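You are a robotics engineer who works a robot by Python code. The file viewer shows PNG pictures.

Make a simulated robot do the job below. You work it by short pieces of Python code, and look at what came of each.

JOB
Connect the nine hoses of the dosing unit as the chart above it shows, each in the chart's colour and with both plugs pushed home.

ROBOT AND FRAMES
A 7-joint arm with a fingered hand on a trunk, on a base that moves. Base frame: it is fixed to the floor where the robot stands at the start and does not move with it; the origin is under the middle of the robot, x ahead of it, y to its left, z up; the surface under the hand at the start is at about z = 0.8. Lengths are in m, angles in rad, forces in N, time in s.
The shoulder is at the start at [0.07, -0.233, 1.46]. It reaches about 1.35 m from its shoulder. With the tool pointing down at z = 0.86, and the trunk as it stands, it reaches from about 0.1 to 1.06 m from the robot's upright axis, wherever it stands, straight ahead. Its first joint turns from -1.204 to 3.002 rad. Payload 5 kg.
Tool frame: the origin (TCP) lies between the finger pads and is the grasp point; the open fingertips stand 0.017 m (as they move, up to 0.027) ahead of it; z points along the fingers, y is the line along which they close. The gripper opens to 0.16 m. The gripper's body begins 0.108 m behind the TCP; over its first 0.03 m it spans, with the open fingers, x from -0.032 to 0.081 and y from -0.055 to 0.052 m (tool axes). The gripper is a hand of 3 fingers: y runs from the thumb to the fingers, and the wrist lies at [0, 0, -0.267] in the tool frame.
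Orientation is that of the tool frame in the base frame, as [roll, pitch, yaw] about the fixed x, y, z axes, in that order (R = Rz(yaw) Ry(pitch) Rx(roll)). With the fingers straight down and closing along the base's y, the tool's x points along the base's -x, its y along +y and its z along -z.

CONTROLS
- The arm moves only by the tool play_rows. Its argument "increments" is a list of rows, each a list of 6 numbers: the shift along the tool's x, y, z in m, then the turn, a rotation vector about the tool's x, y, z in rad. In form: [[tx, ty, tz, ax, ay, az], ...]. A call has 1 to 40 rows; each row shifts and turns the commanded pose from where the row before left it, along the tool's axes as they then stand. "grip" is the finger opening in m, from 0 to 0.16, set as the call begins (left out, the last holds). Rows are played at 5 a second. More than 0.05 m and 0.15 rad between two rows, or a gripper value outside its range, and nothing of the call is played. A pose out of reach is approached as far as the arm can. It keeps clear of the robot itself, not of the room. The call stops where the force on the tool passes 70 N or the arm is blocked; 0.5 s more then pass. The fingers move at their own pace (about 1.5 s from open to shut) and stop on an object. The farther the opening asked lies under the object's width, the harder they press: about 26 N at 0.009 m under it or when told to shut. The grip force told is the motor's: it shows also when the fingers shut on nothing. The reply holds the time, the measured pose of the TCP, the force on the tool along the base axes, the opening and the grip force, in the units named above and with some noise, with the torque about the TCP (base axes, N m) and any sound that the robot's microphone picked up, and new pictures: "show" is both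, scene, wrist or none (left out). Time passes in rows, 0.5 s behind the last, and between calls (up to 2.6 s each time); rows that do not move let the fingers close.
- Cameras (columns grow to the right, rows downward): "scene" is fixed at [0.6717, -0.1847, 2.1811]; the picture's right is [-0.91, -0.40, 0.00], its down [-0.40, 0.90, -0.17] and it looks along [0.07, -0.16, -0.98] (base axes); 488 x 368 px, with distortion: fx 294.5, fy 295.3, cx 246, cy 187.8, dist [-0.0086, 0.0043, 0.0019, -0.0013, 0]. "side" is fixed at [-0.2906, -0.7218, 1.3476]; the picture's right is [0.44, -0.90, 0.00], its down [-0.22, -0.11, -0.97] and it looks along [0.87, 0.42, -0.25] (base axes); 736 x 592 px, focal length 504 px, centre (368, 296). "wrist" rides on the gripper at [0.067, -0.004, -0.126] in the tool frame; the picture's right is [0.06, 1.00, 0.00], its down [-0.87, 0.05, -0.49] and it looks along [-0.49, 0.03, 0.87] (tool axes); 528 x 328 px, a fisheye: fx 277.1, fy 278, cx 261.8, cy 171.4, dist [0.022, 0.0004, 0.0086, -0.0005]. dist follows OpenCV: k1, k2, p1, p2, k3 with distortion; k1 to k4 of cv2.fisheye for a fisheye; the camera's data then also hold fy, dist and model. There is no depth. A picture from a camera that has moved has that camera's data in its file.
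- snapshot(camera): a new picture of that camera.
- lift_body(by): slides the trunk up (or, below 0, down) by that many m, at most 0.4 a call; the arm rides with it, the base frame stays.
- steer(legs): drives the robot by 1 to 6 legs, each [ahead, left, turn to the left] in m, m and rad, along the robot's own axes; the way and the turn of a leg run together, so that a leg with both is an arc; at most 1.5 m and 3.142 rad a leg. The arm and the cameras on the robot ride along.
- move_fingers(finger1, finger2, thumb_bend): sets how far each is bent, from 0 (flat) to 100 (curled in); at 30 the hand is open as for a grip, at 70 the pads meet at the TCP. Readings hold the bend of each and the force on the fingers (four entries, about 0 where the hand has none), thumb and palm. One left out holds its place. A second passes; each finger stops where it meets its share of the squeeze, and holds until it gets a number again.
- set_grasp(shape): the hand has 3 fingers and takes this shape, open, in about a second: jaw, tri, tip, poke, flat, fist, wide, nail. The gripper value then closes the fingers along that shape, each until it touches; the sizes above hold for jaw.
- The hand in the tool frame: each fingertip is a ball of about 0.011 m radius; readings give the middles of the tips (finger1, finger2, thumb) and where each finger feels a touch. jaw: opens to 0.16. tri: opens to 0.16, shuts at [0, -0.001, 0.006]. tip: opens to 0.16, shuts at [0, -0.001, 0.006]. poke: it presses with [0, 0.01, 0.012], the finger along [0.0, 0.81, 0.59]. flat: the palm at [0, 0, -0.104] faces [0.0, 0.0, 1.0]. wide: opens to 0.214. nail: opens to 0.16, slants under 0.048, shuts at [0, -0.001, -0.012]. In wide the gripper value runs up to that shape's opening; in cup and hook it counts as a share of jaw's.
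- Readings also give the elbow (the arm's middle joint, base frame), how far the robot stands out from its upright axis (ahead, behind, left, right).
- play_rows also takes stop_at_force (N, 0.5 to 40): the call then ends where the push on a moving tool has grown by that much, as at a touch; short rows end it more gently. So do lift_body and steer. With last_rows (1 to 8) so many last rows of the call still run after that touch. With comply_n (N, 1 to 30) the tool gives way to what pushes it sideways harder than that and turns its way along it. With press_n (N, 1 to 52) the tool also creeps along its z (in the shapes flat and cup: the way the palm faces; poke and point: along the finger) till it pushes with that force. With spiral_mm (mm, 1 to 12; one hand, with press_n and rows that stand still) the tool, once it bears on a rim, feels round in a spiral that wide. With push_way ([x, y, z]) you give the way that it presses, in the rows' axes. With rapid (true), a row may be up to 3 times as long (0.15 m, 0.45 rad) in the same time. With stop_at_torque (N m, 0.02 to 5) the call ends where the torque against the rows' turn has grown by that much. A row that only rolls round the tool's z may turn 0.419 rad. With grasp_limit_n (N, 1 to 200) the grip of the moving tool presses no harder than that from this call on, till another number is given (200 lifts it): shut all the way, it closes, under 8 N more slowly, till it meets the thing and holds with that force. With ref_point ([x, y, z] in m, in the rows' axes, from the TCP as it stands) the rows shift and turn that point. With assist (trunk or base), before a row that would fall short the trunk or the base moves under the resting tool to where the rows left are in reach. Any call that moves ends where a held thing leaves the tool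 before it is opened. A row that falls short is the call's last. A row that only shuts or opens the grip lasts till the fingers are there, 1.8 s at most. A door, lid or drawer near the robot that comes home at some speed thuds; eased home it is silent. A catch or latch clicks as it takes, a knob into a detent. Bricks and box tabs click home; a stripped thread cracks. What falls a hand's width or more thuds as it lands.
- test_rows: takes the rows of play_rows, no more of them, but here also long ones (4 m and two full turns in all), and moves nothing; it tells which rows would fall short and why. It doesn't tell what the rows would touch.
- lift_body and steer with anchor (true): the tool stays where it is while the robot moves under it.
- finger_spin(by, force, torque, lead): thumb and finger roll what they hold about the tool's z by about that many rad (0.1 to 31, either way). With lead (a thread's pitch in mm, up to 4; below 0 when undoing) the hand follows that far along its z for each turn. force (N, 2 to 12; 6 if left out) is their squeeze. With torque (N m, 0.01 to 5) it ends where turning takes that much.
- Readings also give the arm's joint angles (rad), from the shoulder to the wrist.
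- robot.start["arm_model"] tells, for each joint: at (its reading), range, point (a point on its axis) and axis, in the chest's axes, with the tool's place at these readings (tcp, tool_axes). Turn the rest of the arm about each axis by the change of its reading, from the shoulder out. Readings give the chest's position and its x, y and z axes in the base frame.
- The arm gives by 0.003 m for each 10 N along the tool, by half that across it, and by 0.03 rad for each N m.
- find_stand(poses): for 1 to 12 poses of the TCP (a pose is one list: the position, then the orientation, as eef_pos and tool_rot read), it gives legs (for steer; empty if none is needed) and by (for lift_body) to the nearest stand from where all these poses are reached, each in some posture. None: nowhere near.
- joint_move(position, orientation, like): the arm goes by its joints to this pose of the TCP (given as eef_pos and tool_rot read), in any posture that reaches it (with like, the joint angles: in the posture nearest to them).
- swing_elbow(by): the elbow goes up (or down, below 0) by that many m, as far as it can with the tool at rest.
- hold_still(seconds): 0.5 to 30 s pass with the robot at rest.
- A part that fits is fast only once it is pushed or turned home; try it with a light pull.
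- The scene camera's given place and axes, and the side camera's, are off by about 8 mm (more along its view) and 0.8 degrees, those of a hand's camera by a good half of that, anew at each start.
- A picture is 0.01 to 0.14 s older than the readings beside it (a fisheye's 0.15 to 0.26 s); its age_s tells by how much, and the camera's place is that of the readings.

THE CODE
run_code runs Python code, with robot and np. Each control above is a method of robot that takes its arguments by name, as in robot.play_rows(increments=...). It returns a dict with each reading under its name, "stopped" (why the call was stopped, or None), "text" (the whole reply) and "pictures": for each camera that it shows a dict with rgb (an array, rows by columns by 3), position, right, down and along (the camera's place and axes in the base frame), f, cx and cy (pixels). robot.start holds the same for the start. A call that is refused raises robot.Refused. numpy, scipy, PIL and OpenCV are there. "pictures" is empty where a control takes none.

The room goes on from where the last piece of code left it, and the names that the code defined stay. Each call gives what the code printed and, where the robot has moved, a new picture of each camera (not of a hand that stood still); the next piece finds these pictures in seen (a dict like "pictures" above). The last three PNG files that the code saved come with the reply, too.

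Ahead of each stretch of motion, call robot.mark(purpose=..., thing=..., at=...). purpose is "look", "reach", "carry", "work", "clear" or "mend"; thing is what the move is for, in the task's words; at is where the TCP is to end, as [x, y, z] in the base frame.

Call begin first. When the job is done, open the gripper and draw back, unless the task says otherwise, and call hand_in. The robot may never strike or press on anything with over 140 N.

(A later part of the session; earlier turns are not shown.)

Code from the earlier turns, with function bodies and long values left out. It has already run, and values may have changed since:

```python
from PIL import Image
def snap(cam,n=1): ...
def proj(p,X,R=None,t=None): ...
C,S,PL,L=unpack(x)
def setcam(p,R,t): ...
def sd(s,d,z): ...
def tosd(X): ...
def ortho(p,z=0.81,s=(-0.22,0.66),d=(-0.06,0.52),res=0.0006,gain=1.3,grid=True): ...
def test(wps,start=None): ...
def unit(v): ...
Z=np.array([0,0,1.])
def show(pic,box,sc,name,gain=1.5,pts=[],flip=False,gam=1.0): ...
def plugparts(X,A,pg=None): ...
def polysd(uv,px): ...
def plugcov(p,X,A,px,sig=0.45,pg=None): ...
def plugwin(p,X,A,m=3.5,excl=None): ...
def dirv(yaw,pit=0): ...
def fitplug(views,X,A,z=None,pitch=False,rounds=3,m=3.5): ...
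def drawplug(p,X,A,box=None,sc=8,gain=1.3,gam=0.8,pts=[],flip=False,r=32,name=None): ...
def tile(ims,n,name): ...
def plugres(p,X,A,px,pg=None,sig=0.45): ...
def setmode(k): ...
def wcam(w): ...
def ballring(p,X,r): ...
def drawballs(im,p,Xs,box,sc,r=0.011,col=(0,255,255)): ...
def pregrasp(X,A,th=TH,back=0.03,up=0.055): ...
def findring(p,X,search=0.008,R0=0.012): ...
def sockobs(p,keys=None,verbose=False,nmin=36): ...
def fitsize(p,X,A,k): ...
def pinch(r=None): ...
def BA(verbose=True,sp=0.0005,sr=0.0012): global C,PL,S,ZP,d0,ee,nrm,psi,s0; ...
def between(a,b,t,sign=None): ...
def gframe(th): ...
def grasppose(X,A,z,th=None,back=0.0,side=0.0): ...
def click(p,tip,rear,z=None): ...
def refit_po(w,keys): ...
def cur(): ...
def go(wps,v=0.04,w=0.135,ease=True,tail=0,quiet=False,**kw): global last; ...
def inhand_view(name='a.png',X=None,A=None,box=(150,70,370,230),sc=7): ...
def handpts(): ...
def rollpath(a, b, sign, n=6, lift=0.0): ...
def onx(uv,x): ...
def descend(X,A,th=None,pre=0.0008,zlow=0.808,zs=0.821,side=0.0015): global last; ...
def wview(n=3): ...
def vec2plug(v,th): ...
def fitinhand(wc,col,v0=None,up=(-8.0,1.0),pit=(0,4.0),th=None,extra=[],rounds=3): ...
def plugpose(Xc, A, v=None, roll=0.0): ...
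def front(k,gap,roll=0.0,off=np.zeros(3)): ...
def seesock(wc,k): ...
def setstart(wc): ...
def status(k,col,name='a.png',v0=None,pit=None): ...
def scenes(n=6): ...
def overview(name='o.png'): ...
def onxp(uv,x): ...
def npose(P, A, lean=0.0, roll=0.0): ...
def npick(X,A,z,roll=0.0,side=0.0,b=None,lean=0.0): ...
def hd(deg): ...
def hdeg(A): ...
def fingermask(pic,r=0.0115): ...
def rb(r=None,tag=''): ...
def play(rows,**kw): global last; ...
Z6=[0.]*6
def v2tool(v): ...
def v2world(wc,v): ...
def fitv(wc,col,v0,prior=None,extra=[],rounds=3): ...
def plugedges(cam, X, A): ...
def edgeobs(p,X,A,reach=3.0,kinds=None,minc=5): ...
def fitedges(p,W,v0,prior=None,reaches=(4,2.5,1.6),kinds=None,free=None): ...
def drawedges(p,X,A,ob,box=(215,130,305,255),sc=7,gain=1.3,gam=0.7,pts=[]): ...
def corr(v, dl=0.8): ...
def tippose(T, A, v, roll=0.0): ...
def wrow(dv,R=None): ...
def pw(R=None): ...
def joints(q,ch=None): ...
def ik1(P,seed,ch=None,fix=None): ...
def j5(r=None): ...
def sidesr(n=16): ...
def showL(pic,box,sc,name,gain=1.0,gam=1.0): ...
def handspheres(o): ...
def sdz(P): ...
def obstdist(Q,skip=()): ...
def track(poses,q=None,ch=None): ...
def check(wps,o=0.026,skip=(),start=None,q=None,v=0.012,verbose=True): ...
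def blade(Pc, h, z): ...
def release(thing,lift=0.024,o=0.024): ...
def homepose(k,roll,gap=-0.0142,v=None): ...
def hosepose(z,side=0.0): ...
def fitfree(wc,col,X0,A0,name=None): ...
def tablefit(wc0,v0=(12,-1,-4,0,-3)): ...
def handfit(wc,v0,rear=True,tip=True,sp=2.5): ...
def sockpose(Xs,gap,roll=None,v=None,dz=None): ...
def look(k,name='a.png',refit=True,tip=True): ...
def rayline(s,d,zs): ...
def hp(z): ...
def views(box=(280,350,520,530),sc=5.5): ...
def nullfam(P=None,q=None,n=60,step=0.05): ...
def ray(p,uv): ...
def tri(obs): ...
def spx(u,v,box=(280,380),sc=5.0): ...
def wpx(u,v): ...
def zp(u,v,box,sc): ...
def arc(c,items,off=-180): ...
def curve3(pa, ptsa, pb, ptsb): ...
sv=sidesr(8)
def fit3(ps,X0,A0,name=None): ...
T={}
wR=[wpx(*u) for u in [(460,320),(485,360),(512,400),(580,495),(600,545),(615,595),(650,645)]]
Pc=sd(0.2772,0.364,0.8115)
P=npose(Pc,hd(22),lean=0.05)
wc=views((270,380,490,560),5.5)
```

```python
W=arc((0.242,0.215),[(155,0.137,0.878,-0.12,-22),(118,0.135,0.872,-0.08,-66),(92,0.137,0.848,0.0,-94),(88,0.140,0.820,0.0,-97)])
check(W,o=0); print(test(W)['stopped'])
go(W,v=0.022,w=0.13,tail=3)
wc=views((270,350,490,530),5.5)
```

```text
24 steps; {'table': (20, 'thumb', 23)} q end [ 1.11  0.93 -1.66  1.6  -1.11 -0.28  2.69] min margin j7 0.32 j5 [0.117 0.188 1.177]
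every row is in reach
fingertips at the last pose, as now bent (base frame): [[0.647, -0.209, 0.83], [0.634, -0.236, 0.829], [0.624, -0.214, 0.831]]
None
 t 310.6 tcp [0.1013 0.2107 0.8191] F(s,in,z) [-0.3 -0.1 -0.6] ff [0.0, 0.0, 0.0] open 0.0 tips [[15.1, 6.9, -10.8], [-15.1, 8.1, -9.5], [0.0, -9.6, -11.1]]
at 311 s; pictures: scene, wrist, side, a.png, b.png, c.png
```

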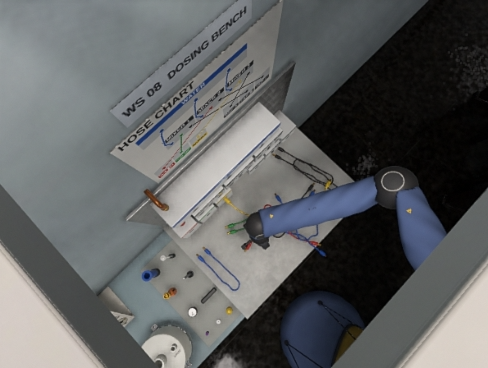

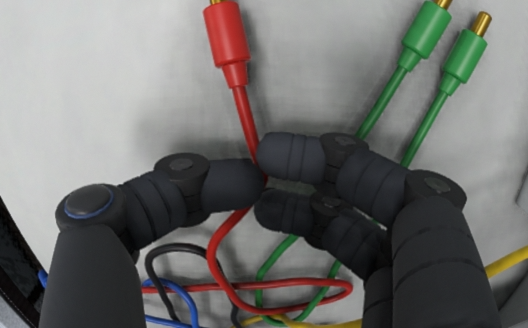

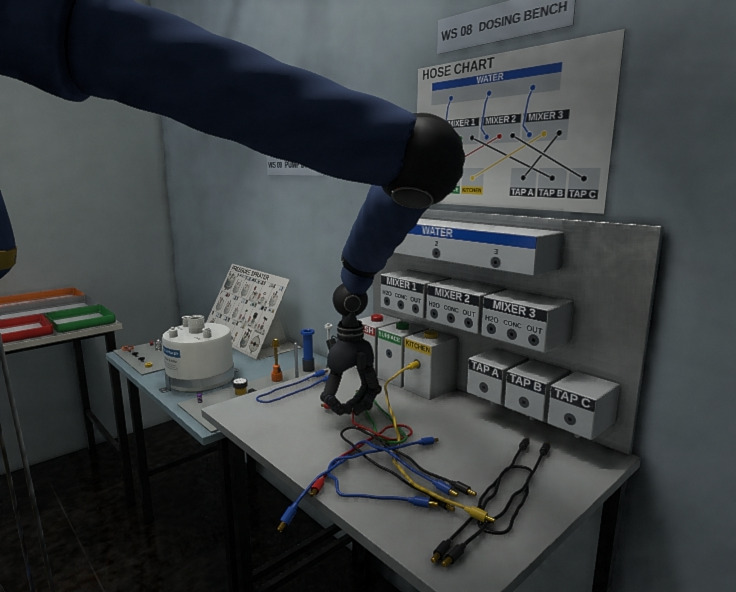

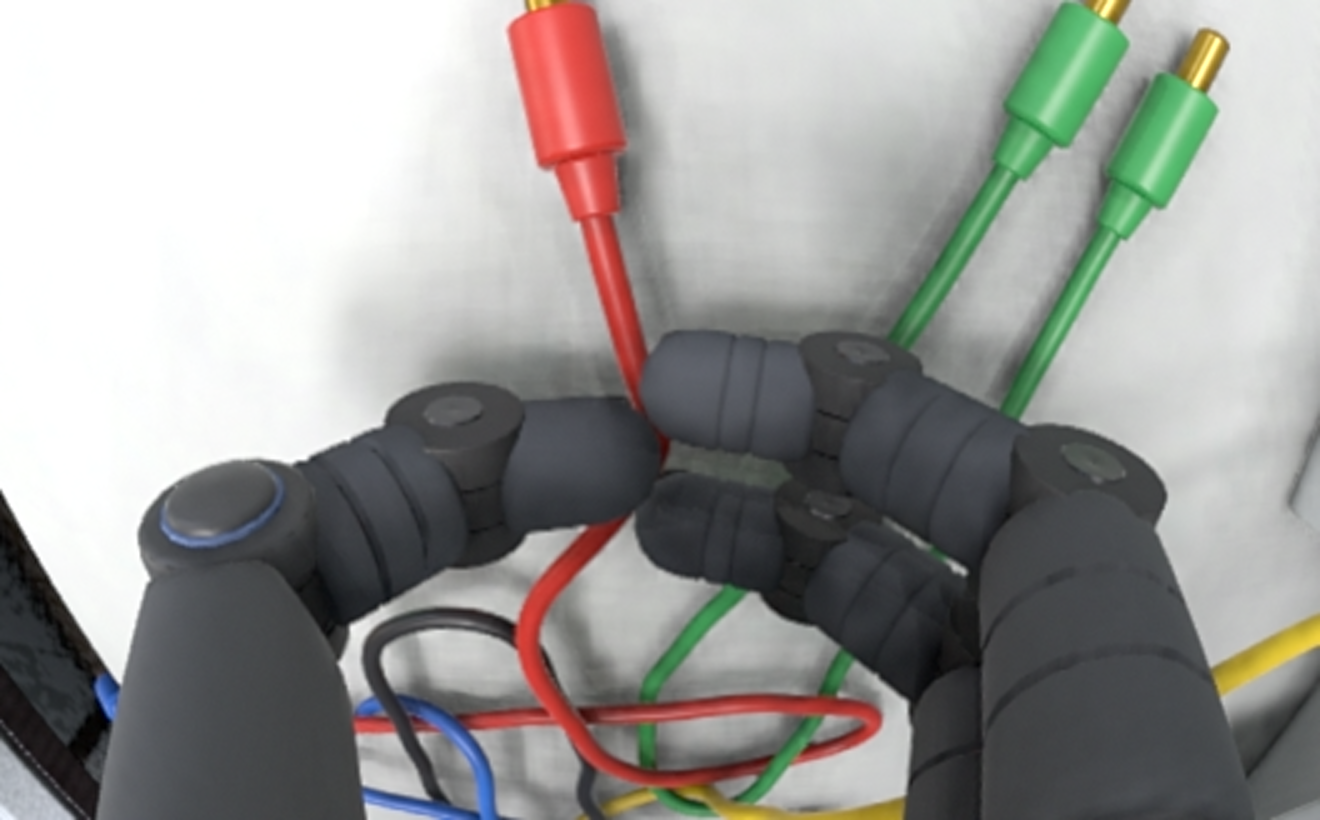

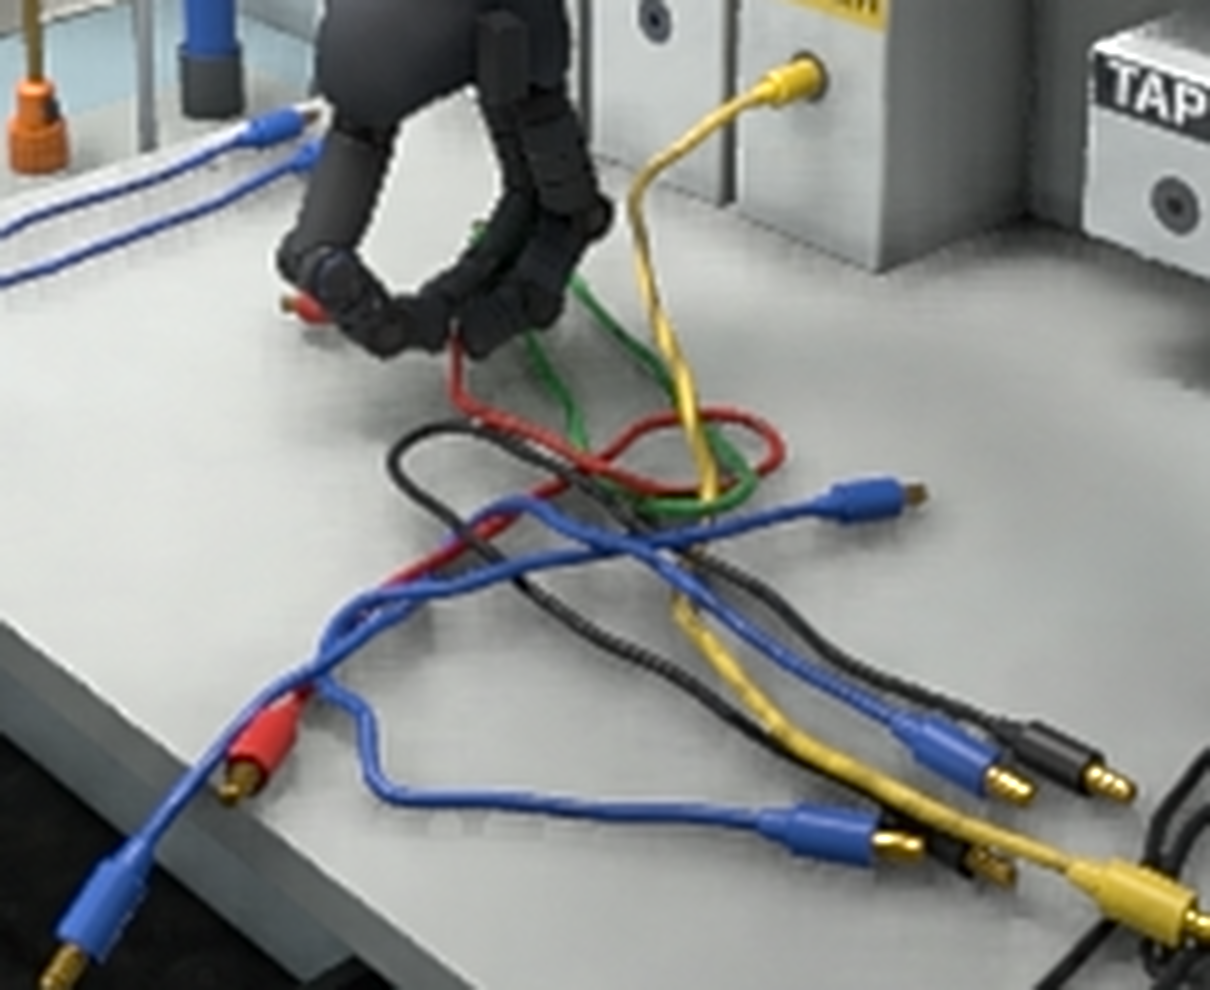

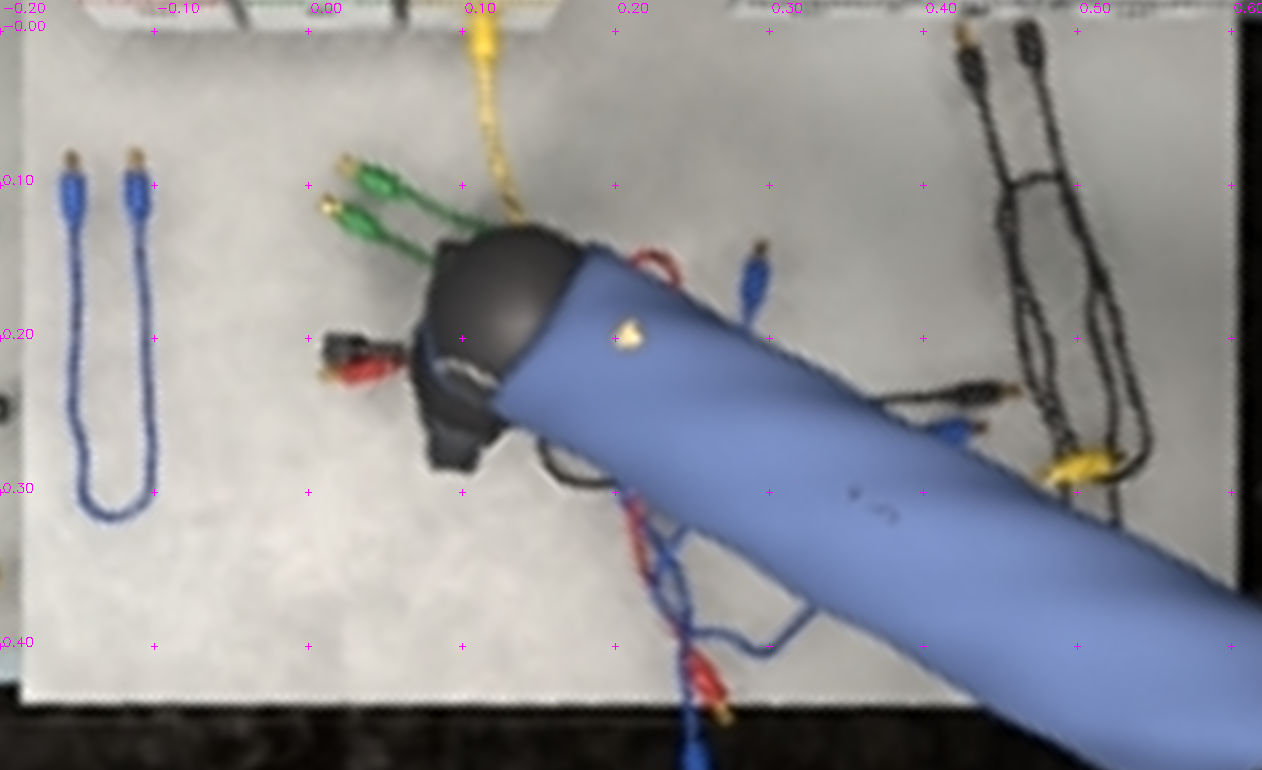

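```python
go([npose(sd(0.092,0.198,0.813),hd(-99))],v=0.008)
robot.mark(purpose='clear',thing='red hose',at=[float(v) for v in sd(0.092,0.2,0.85)])
play([Z6,Z6,wrow(Z*0.012),wrow(Z*0.022)],grip=0.022)
sv=sidesr(8); scv=setcam(snap('scene',10),*C['scene'])
showL(sv,(250,440,370,540),10,'b.png',1.5,0.85); showL(scv,(280,215,340,270),18,'c.png',1.3,1.0)
```

```text
t 311.8 tcp [0.0915 0.1981 0.8134] F(s,in,z) [ 0.4 -0.4  0.1] ff [0.1, 0.0, 0.0] open 0.0 tips [[15.1, 6.9, -10.8], [-15.1, 8.1, -9.5], [0.0, -9.6, -11.1]]
 t 313.9 tcp [0.0913 0.1996 0.8475] F(s,in,z) [-1.6 -1.2 -0.3] ff [0.1, 0.0, 0.0] open 0.0224 tips [[15.2, 22.1, -12.6], [-14.1, 21.9, -12.5], [-0.5, -22.9, -13.4]]
at 314 s; pictures: scene, wrist, side, b.png, c.png
```

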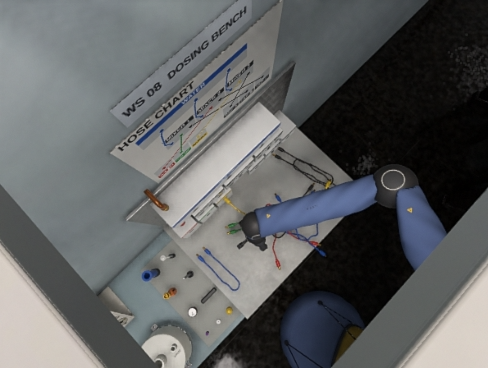

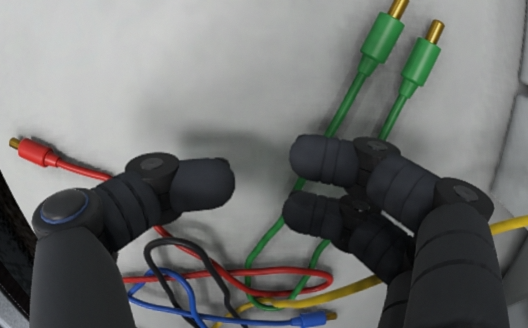

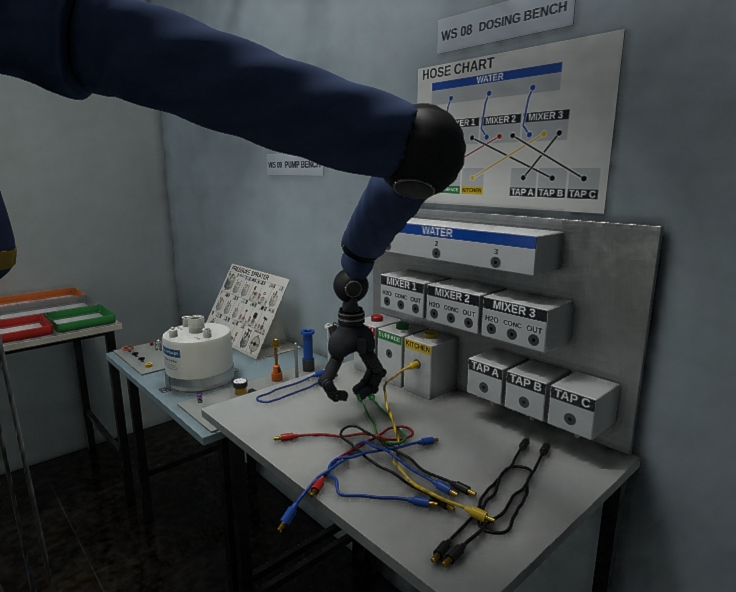

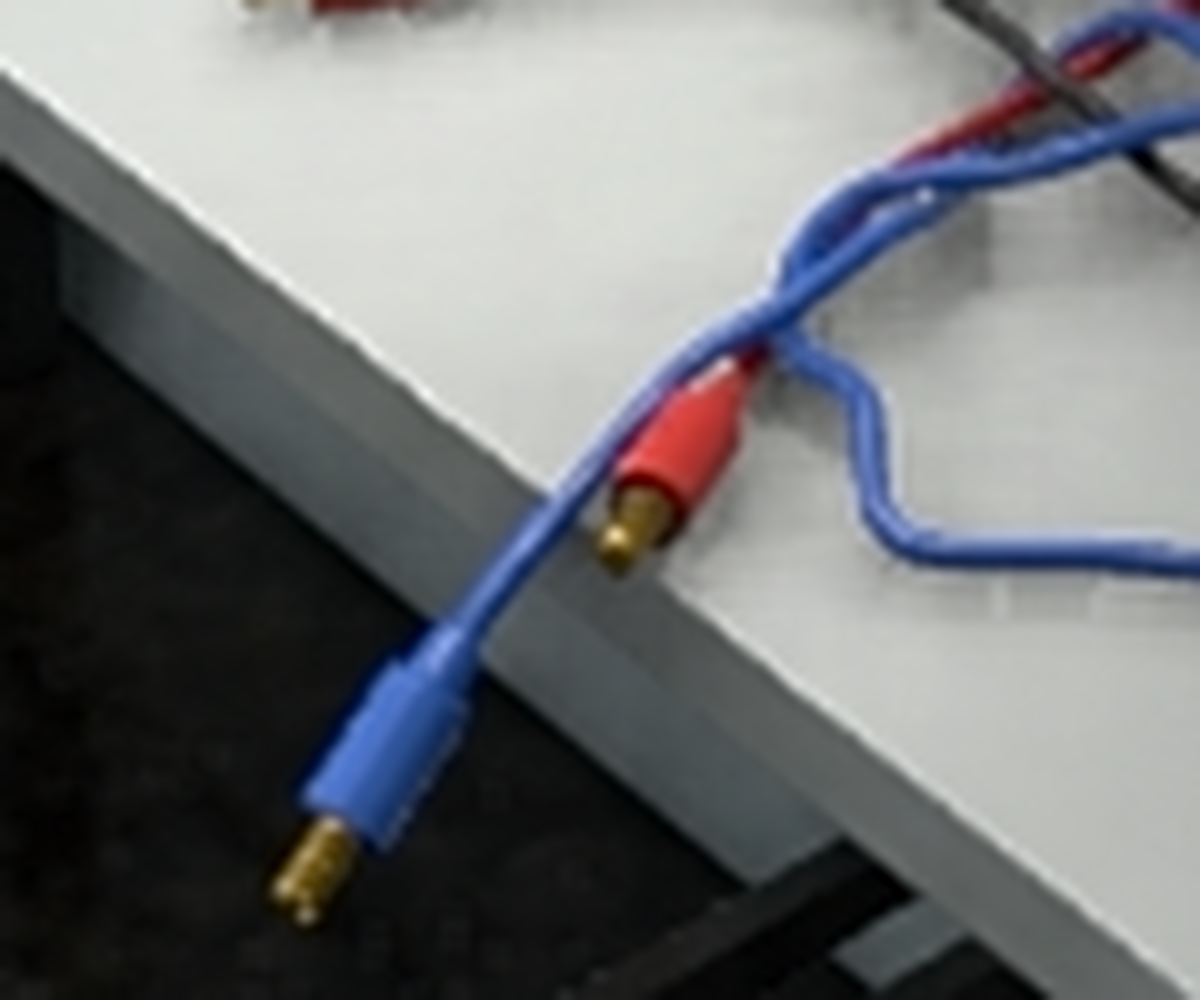

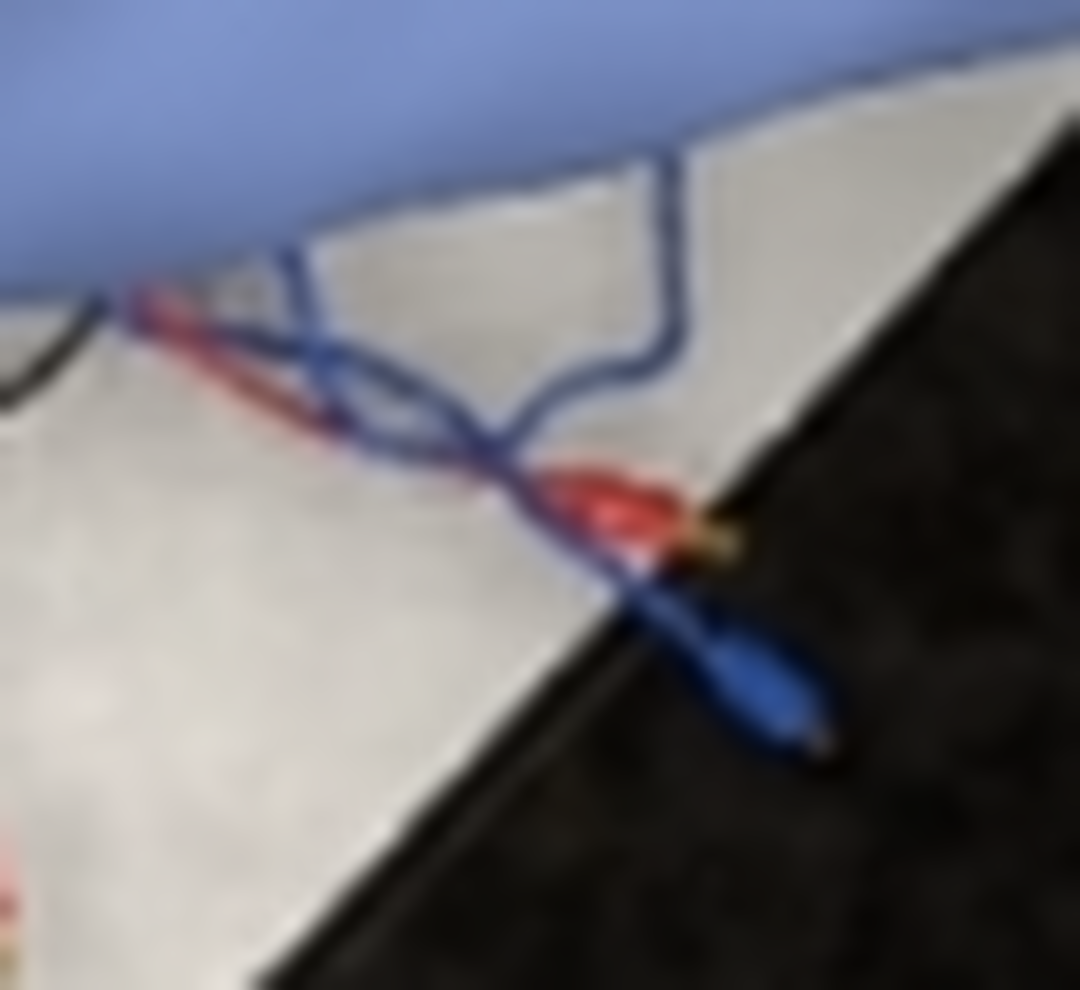

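```python
wc=wview(); show(wc,(90,200,350,328),5,'a.png',1.2,gam=0.8); showL(sv,(265,400,445,500),7,'b.png',1.5,0.85)
Image.fromarray(ortho(scv,z=0.81,s=(-0.2,0.62),d=(-0.02,0.48),res=0.00065)).save('c.png')
```

```text
at 314 s; pictures: a.png, b.png, c.png
```

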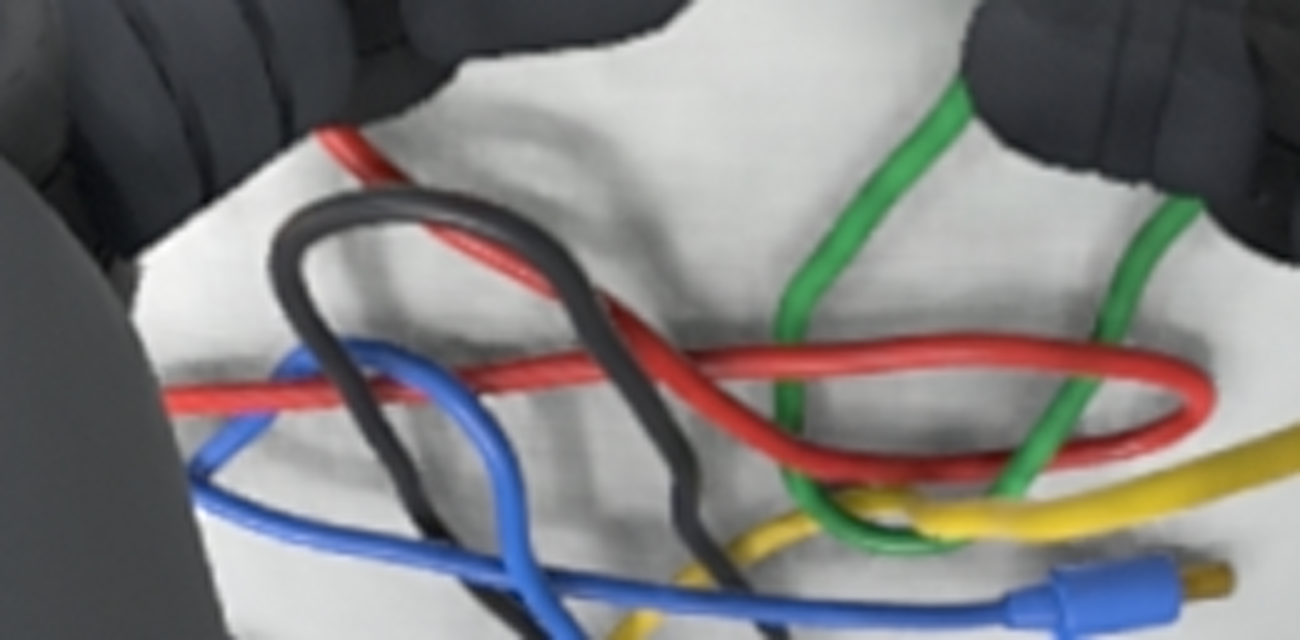

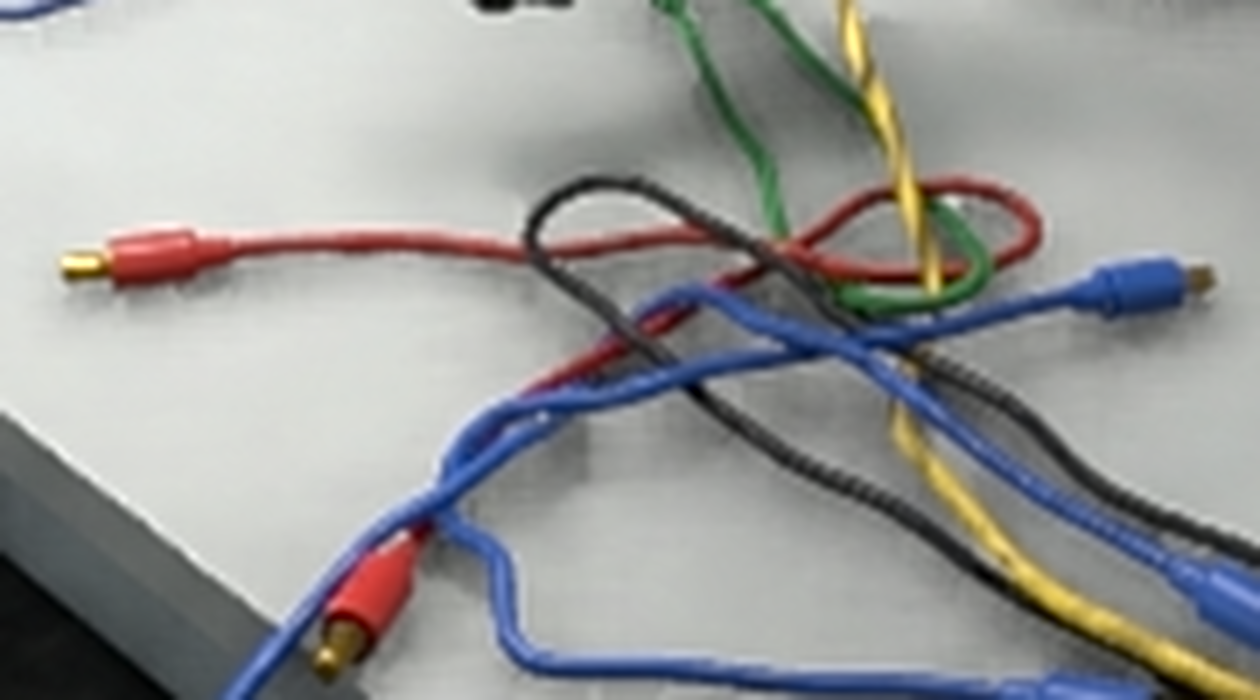

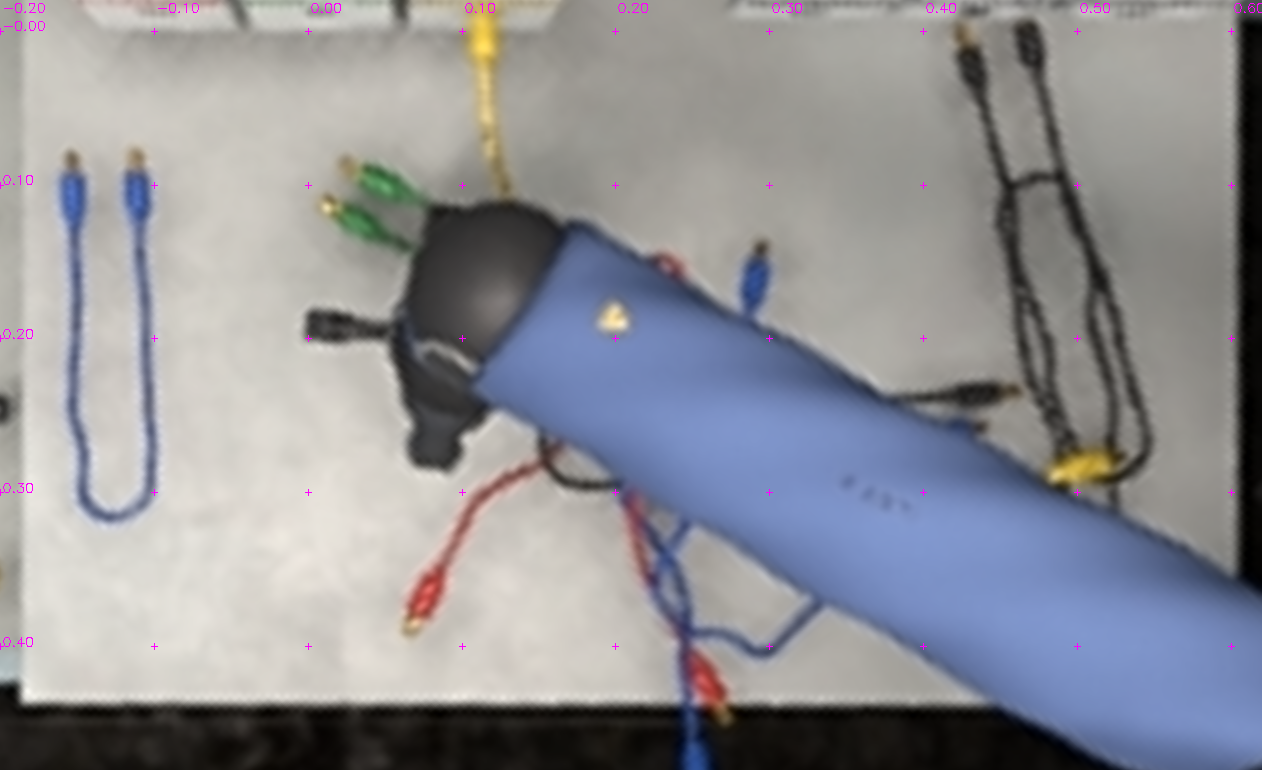

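```python
T={}
for nm,s_,c_ in [('body',(387,755),(765,695)),('relief',(455,630),(700,640)),('hose',(560,510),(625,590)),('R1 tip',(617,548),(735,545))]:
    X,e=tri([(sv,zp(*s_,(250,440),10)),(scv,zp(*c_,(280,215),18))]); T[nm]=X; print(nm,tosd(X).round(4),e)
a=unit(T['body']-T['relief']); print(hdeg(a),np.degrees(np.arcsin(a[2])))
Xy=T['relief']; Py=npose(Xy,hd(2),lean=0.5); Ph=(Xy-Py[1][:,2]*0.035,Py[1])
W=[npose(sd(0.12,0.27,0.885),hd(-78),lean=0.05),npose(sd(0.225,0.45,0.88),hd(-15),lean=0.38),Ph]
check(W,o=0.022)
robot.mark(purpose='reach',thing='blue hose end',at=[float(v) for v in Xy])
go(W,v=0.04,tail=3)
wc=wview(); show(wc,(100,0,428,250),4,'a.png',1.2,gam=0.8)
```

```text
body [0.2567 0.4857 0.777 ] [array([-0.7, -0. ]), array([-0.1, -0.3])]
relief [0.2518 0.4645 0.7886] [array([0.9, 0. ]), array([0.1, 0.3])]
hose [0.2467 0.4396 0.7983] [array([ 0.2, -0. ]), array([0. , 0.1])]
R1 tip [0.2739 0.4485 0.8091] [array([-0.7,  0. ]), array([-0.1, -0.3])]
-166.8153958082764 -27.933360769620972
31 steps; {'table': (12, 'rearf', 30)} q end [ 0.8   1.33 -2.13  2.23  0.38 -1.02  0.13] min margin j4 0.20 j5 [0.337 0.621 1.102]
 t 318.3 tcp [0.253  0.4795 0.8209] F(s,in,z) [0.  0.6 0.1] ff [0.1, 0.0, 0.1] open 0.0224 tips [[15.2, 22.1, -12.6], [-14.1, 21.9, -12.5], [-0.5, -22.9, -13.4]]
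at 318 s; pictures: scene, wrist, side, a.png
```

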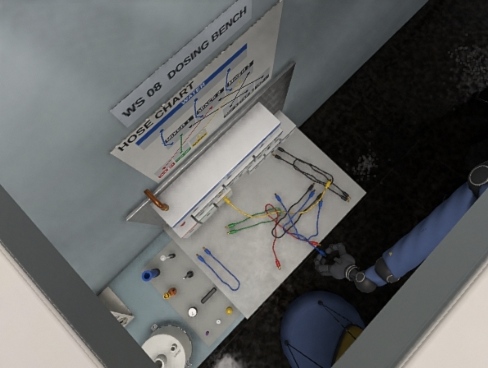

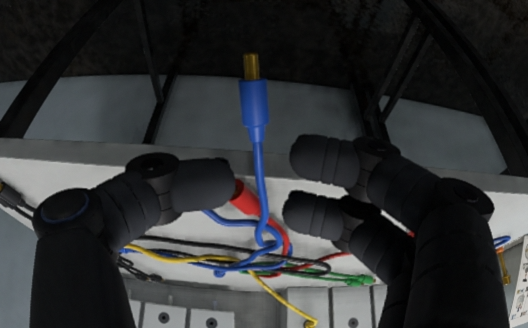

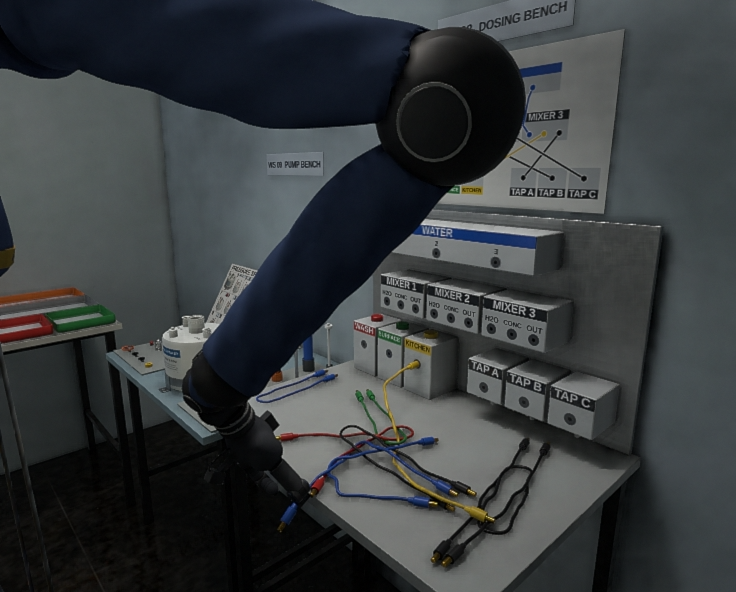

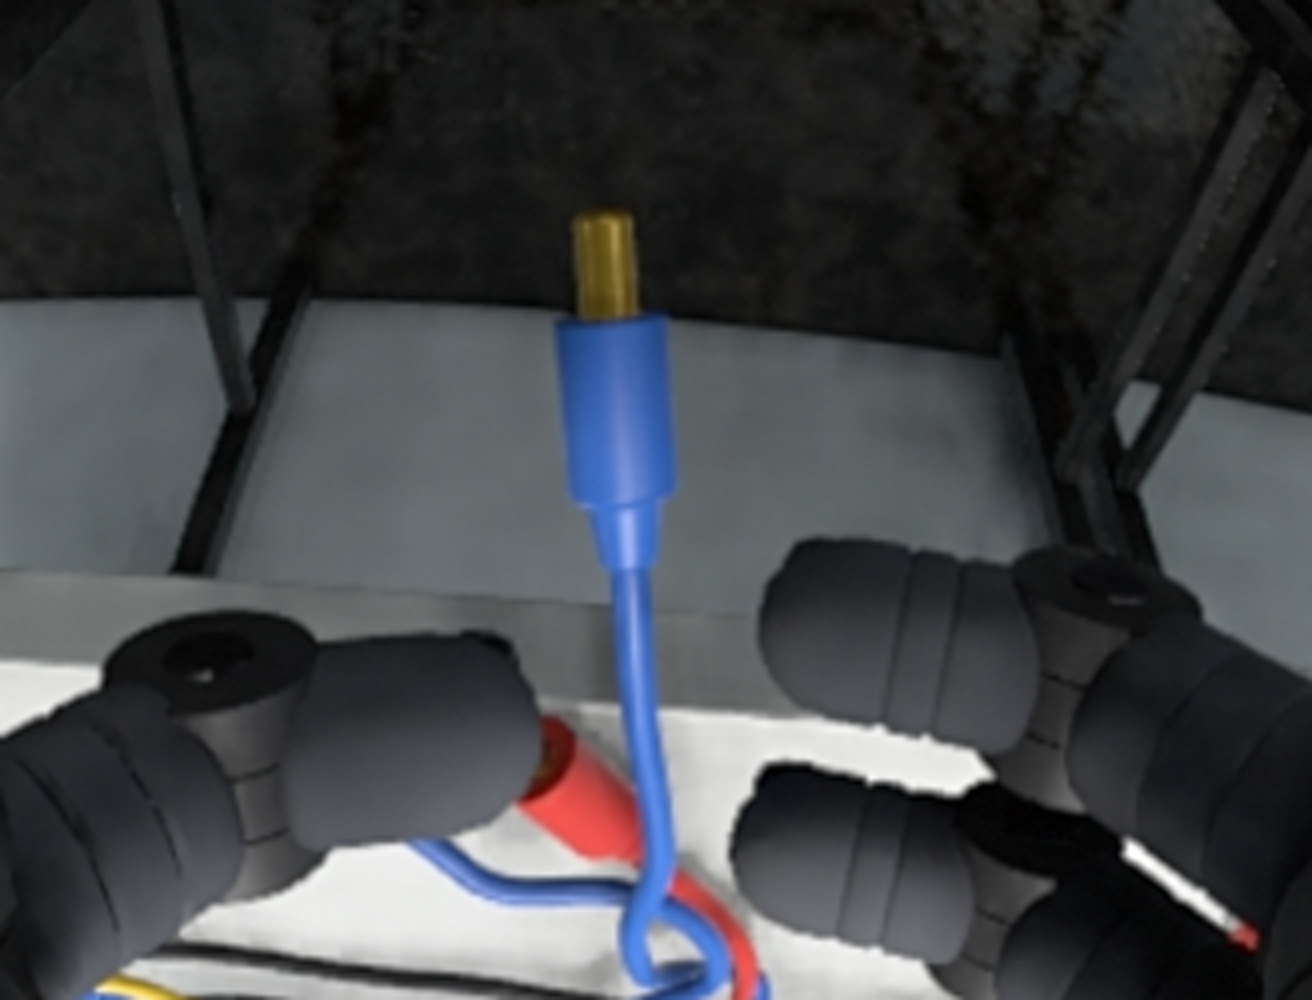

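```python
for nm,w_,s_ in [('body',(617,408),(387,755)),('tip',(603,212),(297,905)),('relief',(632,570),(455,630))]:
    X,e=tri([(wc,zp(*w_,(100,0),4)),(sv,zp(*s_,(250,440),10))]); xt=wc['tool'][1].T@(X-wc['tool'][0]); print(nm,tosd(X).round(4),e,'tool',(xt*1000).round(1))
setstart(wc); pt,Rt=wc['tool']; P=(pt+Rt@(xt+np.array([-0.0025,0,0.006])),Rt)
fb=tosd(P[0]+Rt@np.array([-0.015,0.02,-0.0115])); print('front ball',fb.round(4))
if fb[1]>0.4535:
    go([P],v=0.015,tail=1,stop_at_force=5)
    play([Z6]*1,grip=0.0,grasp_limit_n=10); play([Z6]*2)
    wc=wview(); show(wc,(100,0,428,250),4,'a.png',1.2,gam=0.8)
```

```text
body [0.2561 0.4837 0.7759] [array([-0. , -0.5]), array([ 0.1, -0.2])] tool [25.1 -4.4 37.2]
tip [0.2603 0.5056 0.7596] [array([-0. ,  0.3]), array([-0.1,  0.1])] tool [52.3 -7.8 41. ]
relief [0.2522 0.4662 0.7907] [array([-0.3, -1.5]), array([ 0.2, -0.5])] tool [ 2.5 -1.1 32.5]
front ball [0.2317 0.4541 0.8038]
 t 320.2 tcp [0.2524 0.4612 0.7876] F(s,in,z) [-0.1 -0.3  0.2] ff [0.0, 0.0, 0.0] open 0.0224 tips [[15.2, 22.1, -12.6], [-14.1, 21.9, -12.5], [-0.5, -22.9, -13.4]]
 t 321.8 tcp [0.2522 0.4609 0.7874] F(s,in,z) [-0.  -0.2  0.1] ff [2.1, 0.1, 2.2] open 0.0013 tips [[15.5, 10.5, -12.1], [-15.6, 7.4, -10.8], [0.0, -15.7, -12.8]]
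  > touch: [[0.0155, 0.0023, -0.0044], -, [0.0063, -0.0072, -0.0029]]
 t 322.5 tcp [0.2521 0.461  0.7874] F(s,in,z) [ 0.   0.2 -0.1] ff [4.4, 0.1, 5.7] open 0.0001 tips [[15.0, 11.1, -10.5], [-14.8, 7.5, -12.2], [0.0, -14.7, -13.5]]
  > touch: [[0.0148, 0.0045, -0.0021], -, [0.0071, -0.0065, -0.0018]]
at 323 s; pictures: scene, wrist, side, a.png
```

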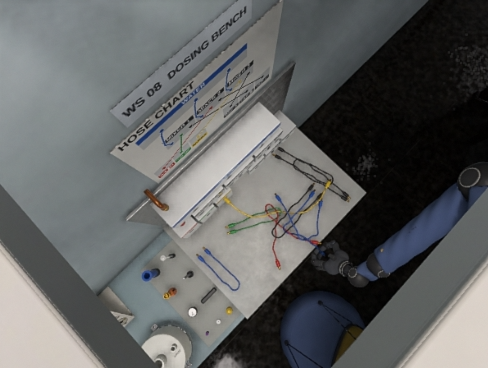

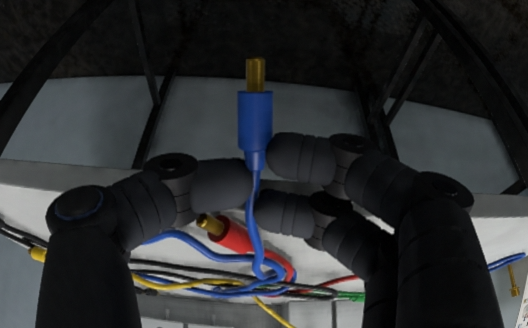

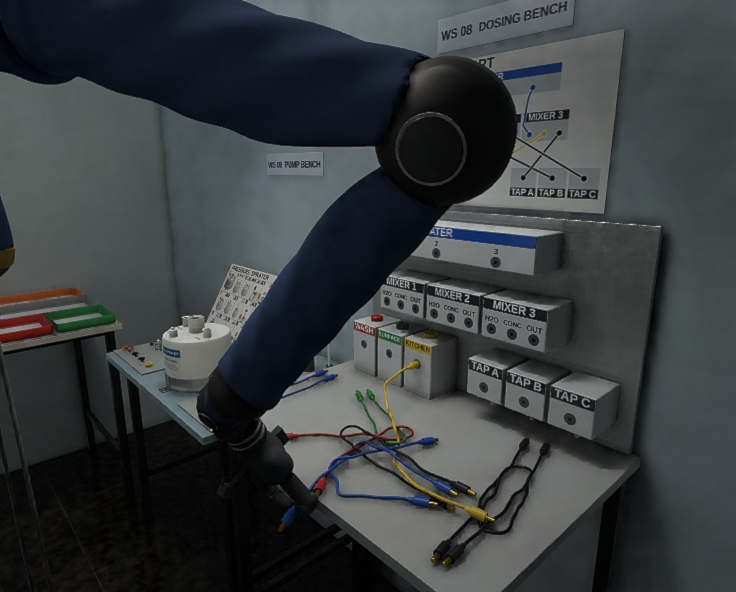

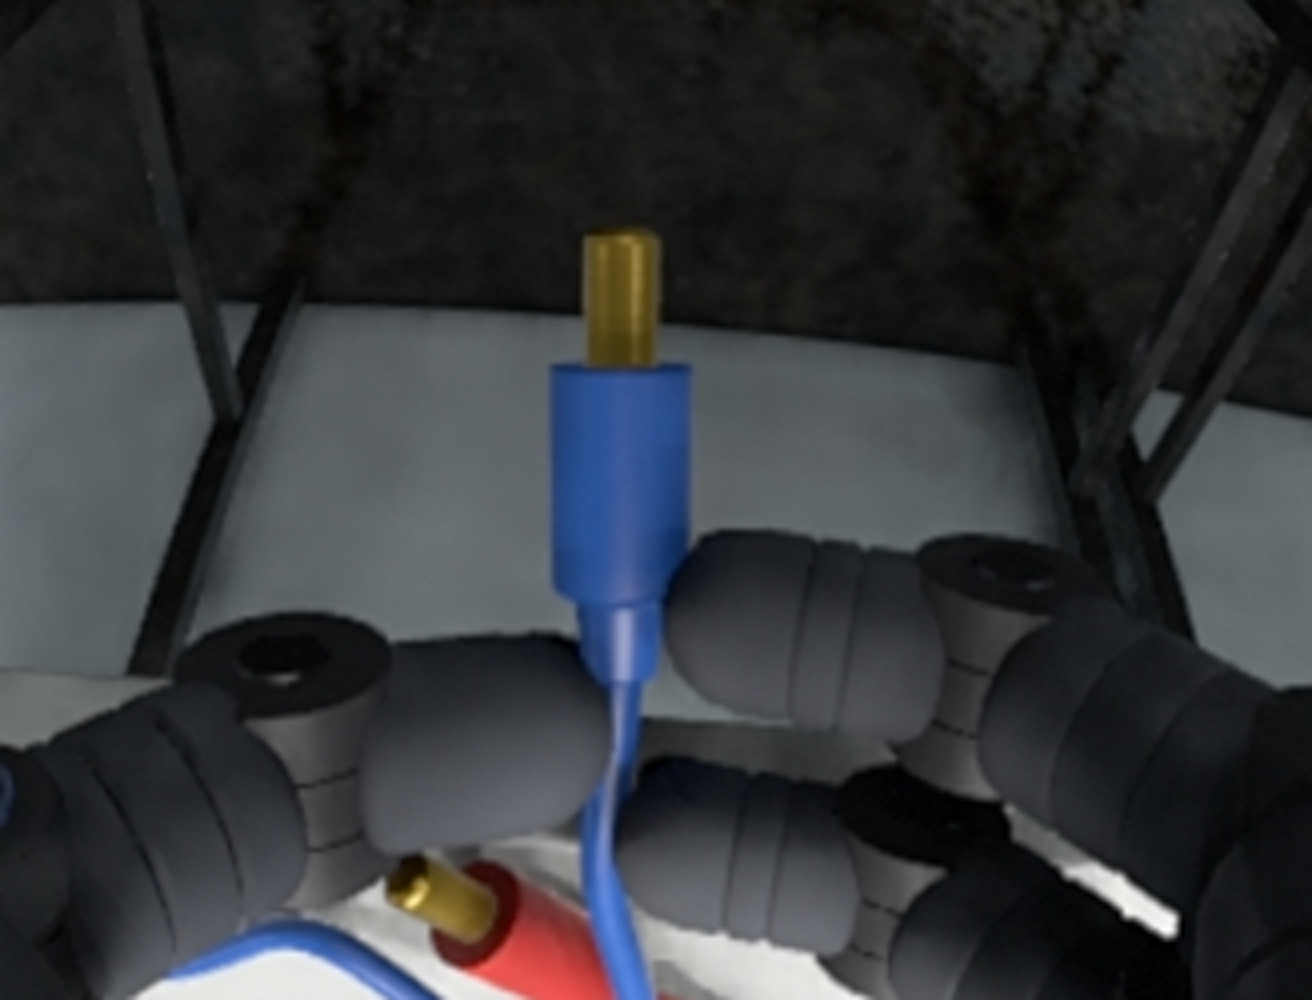

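```python
W=arc((0.232,0.335),[(190,0.128,0.825,0.28,4),(200,0.116,0.868,0.0,18),(238,0.114,0.872,-0.05,60),(272,0.120,0.852,0.0,94),(276,0.124,0.826,0.0,98)])
check(W[1:],o=0.0,start=W[0])
robot.mark(purpose='carry',thing='blue hose end (swing it off the other blue hose)',at=[float(v) for v in W[-1][0]])
go(W,v=0.022,w=0.13,tail=3)
wc=views((290,390,510,560),5.5)
```

```text
21 steps; {} q end [ 1.11  1.35 -1.85  1.81 -0.87 -0.26 -0.96] min margin j4 0.32 j5 [0.373 0.306 1.184]
 t 327.2 tcp [0.3567 0.3224 0.8249] F(s,in,z) [ 0.2 -0.1 -0.2] ff [6.6, 0.0, 7.8] open 0.0 tips [[15.0, 11.1, -10.5], [-15.0, 6.0, -10.6], [-0.3, -15.3, -12.1]]
  > touch: [[0.0144, 0.0031, -0.0026], -, [0.0055, -0.0064, -0.0009]]
at 327 s; pictures: scene, wrist, side, a.png, b.png, c.png
```

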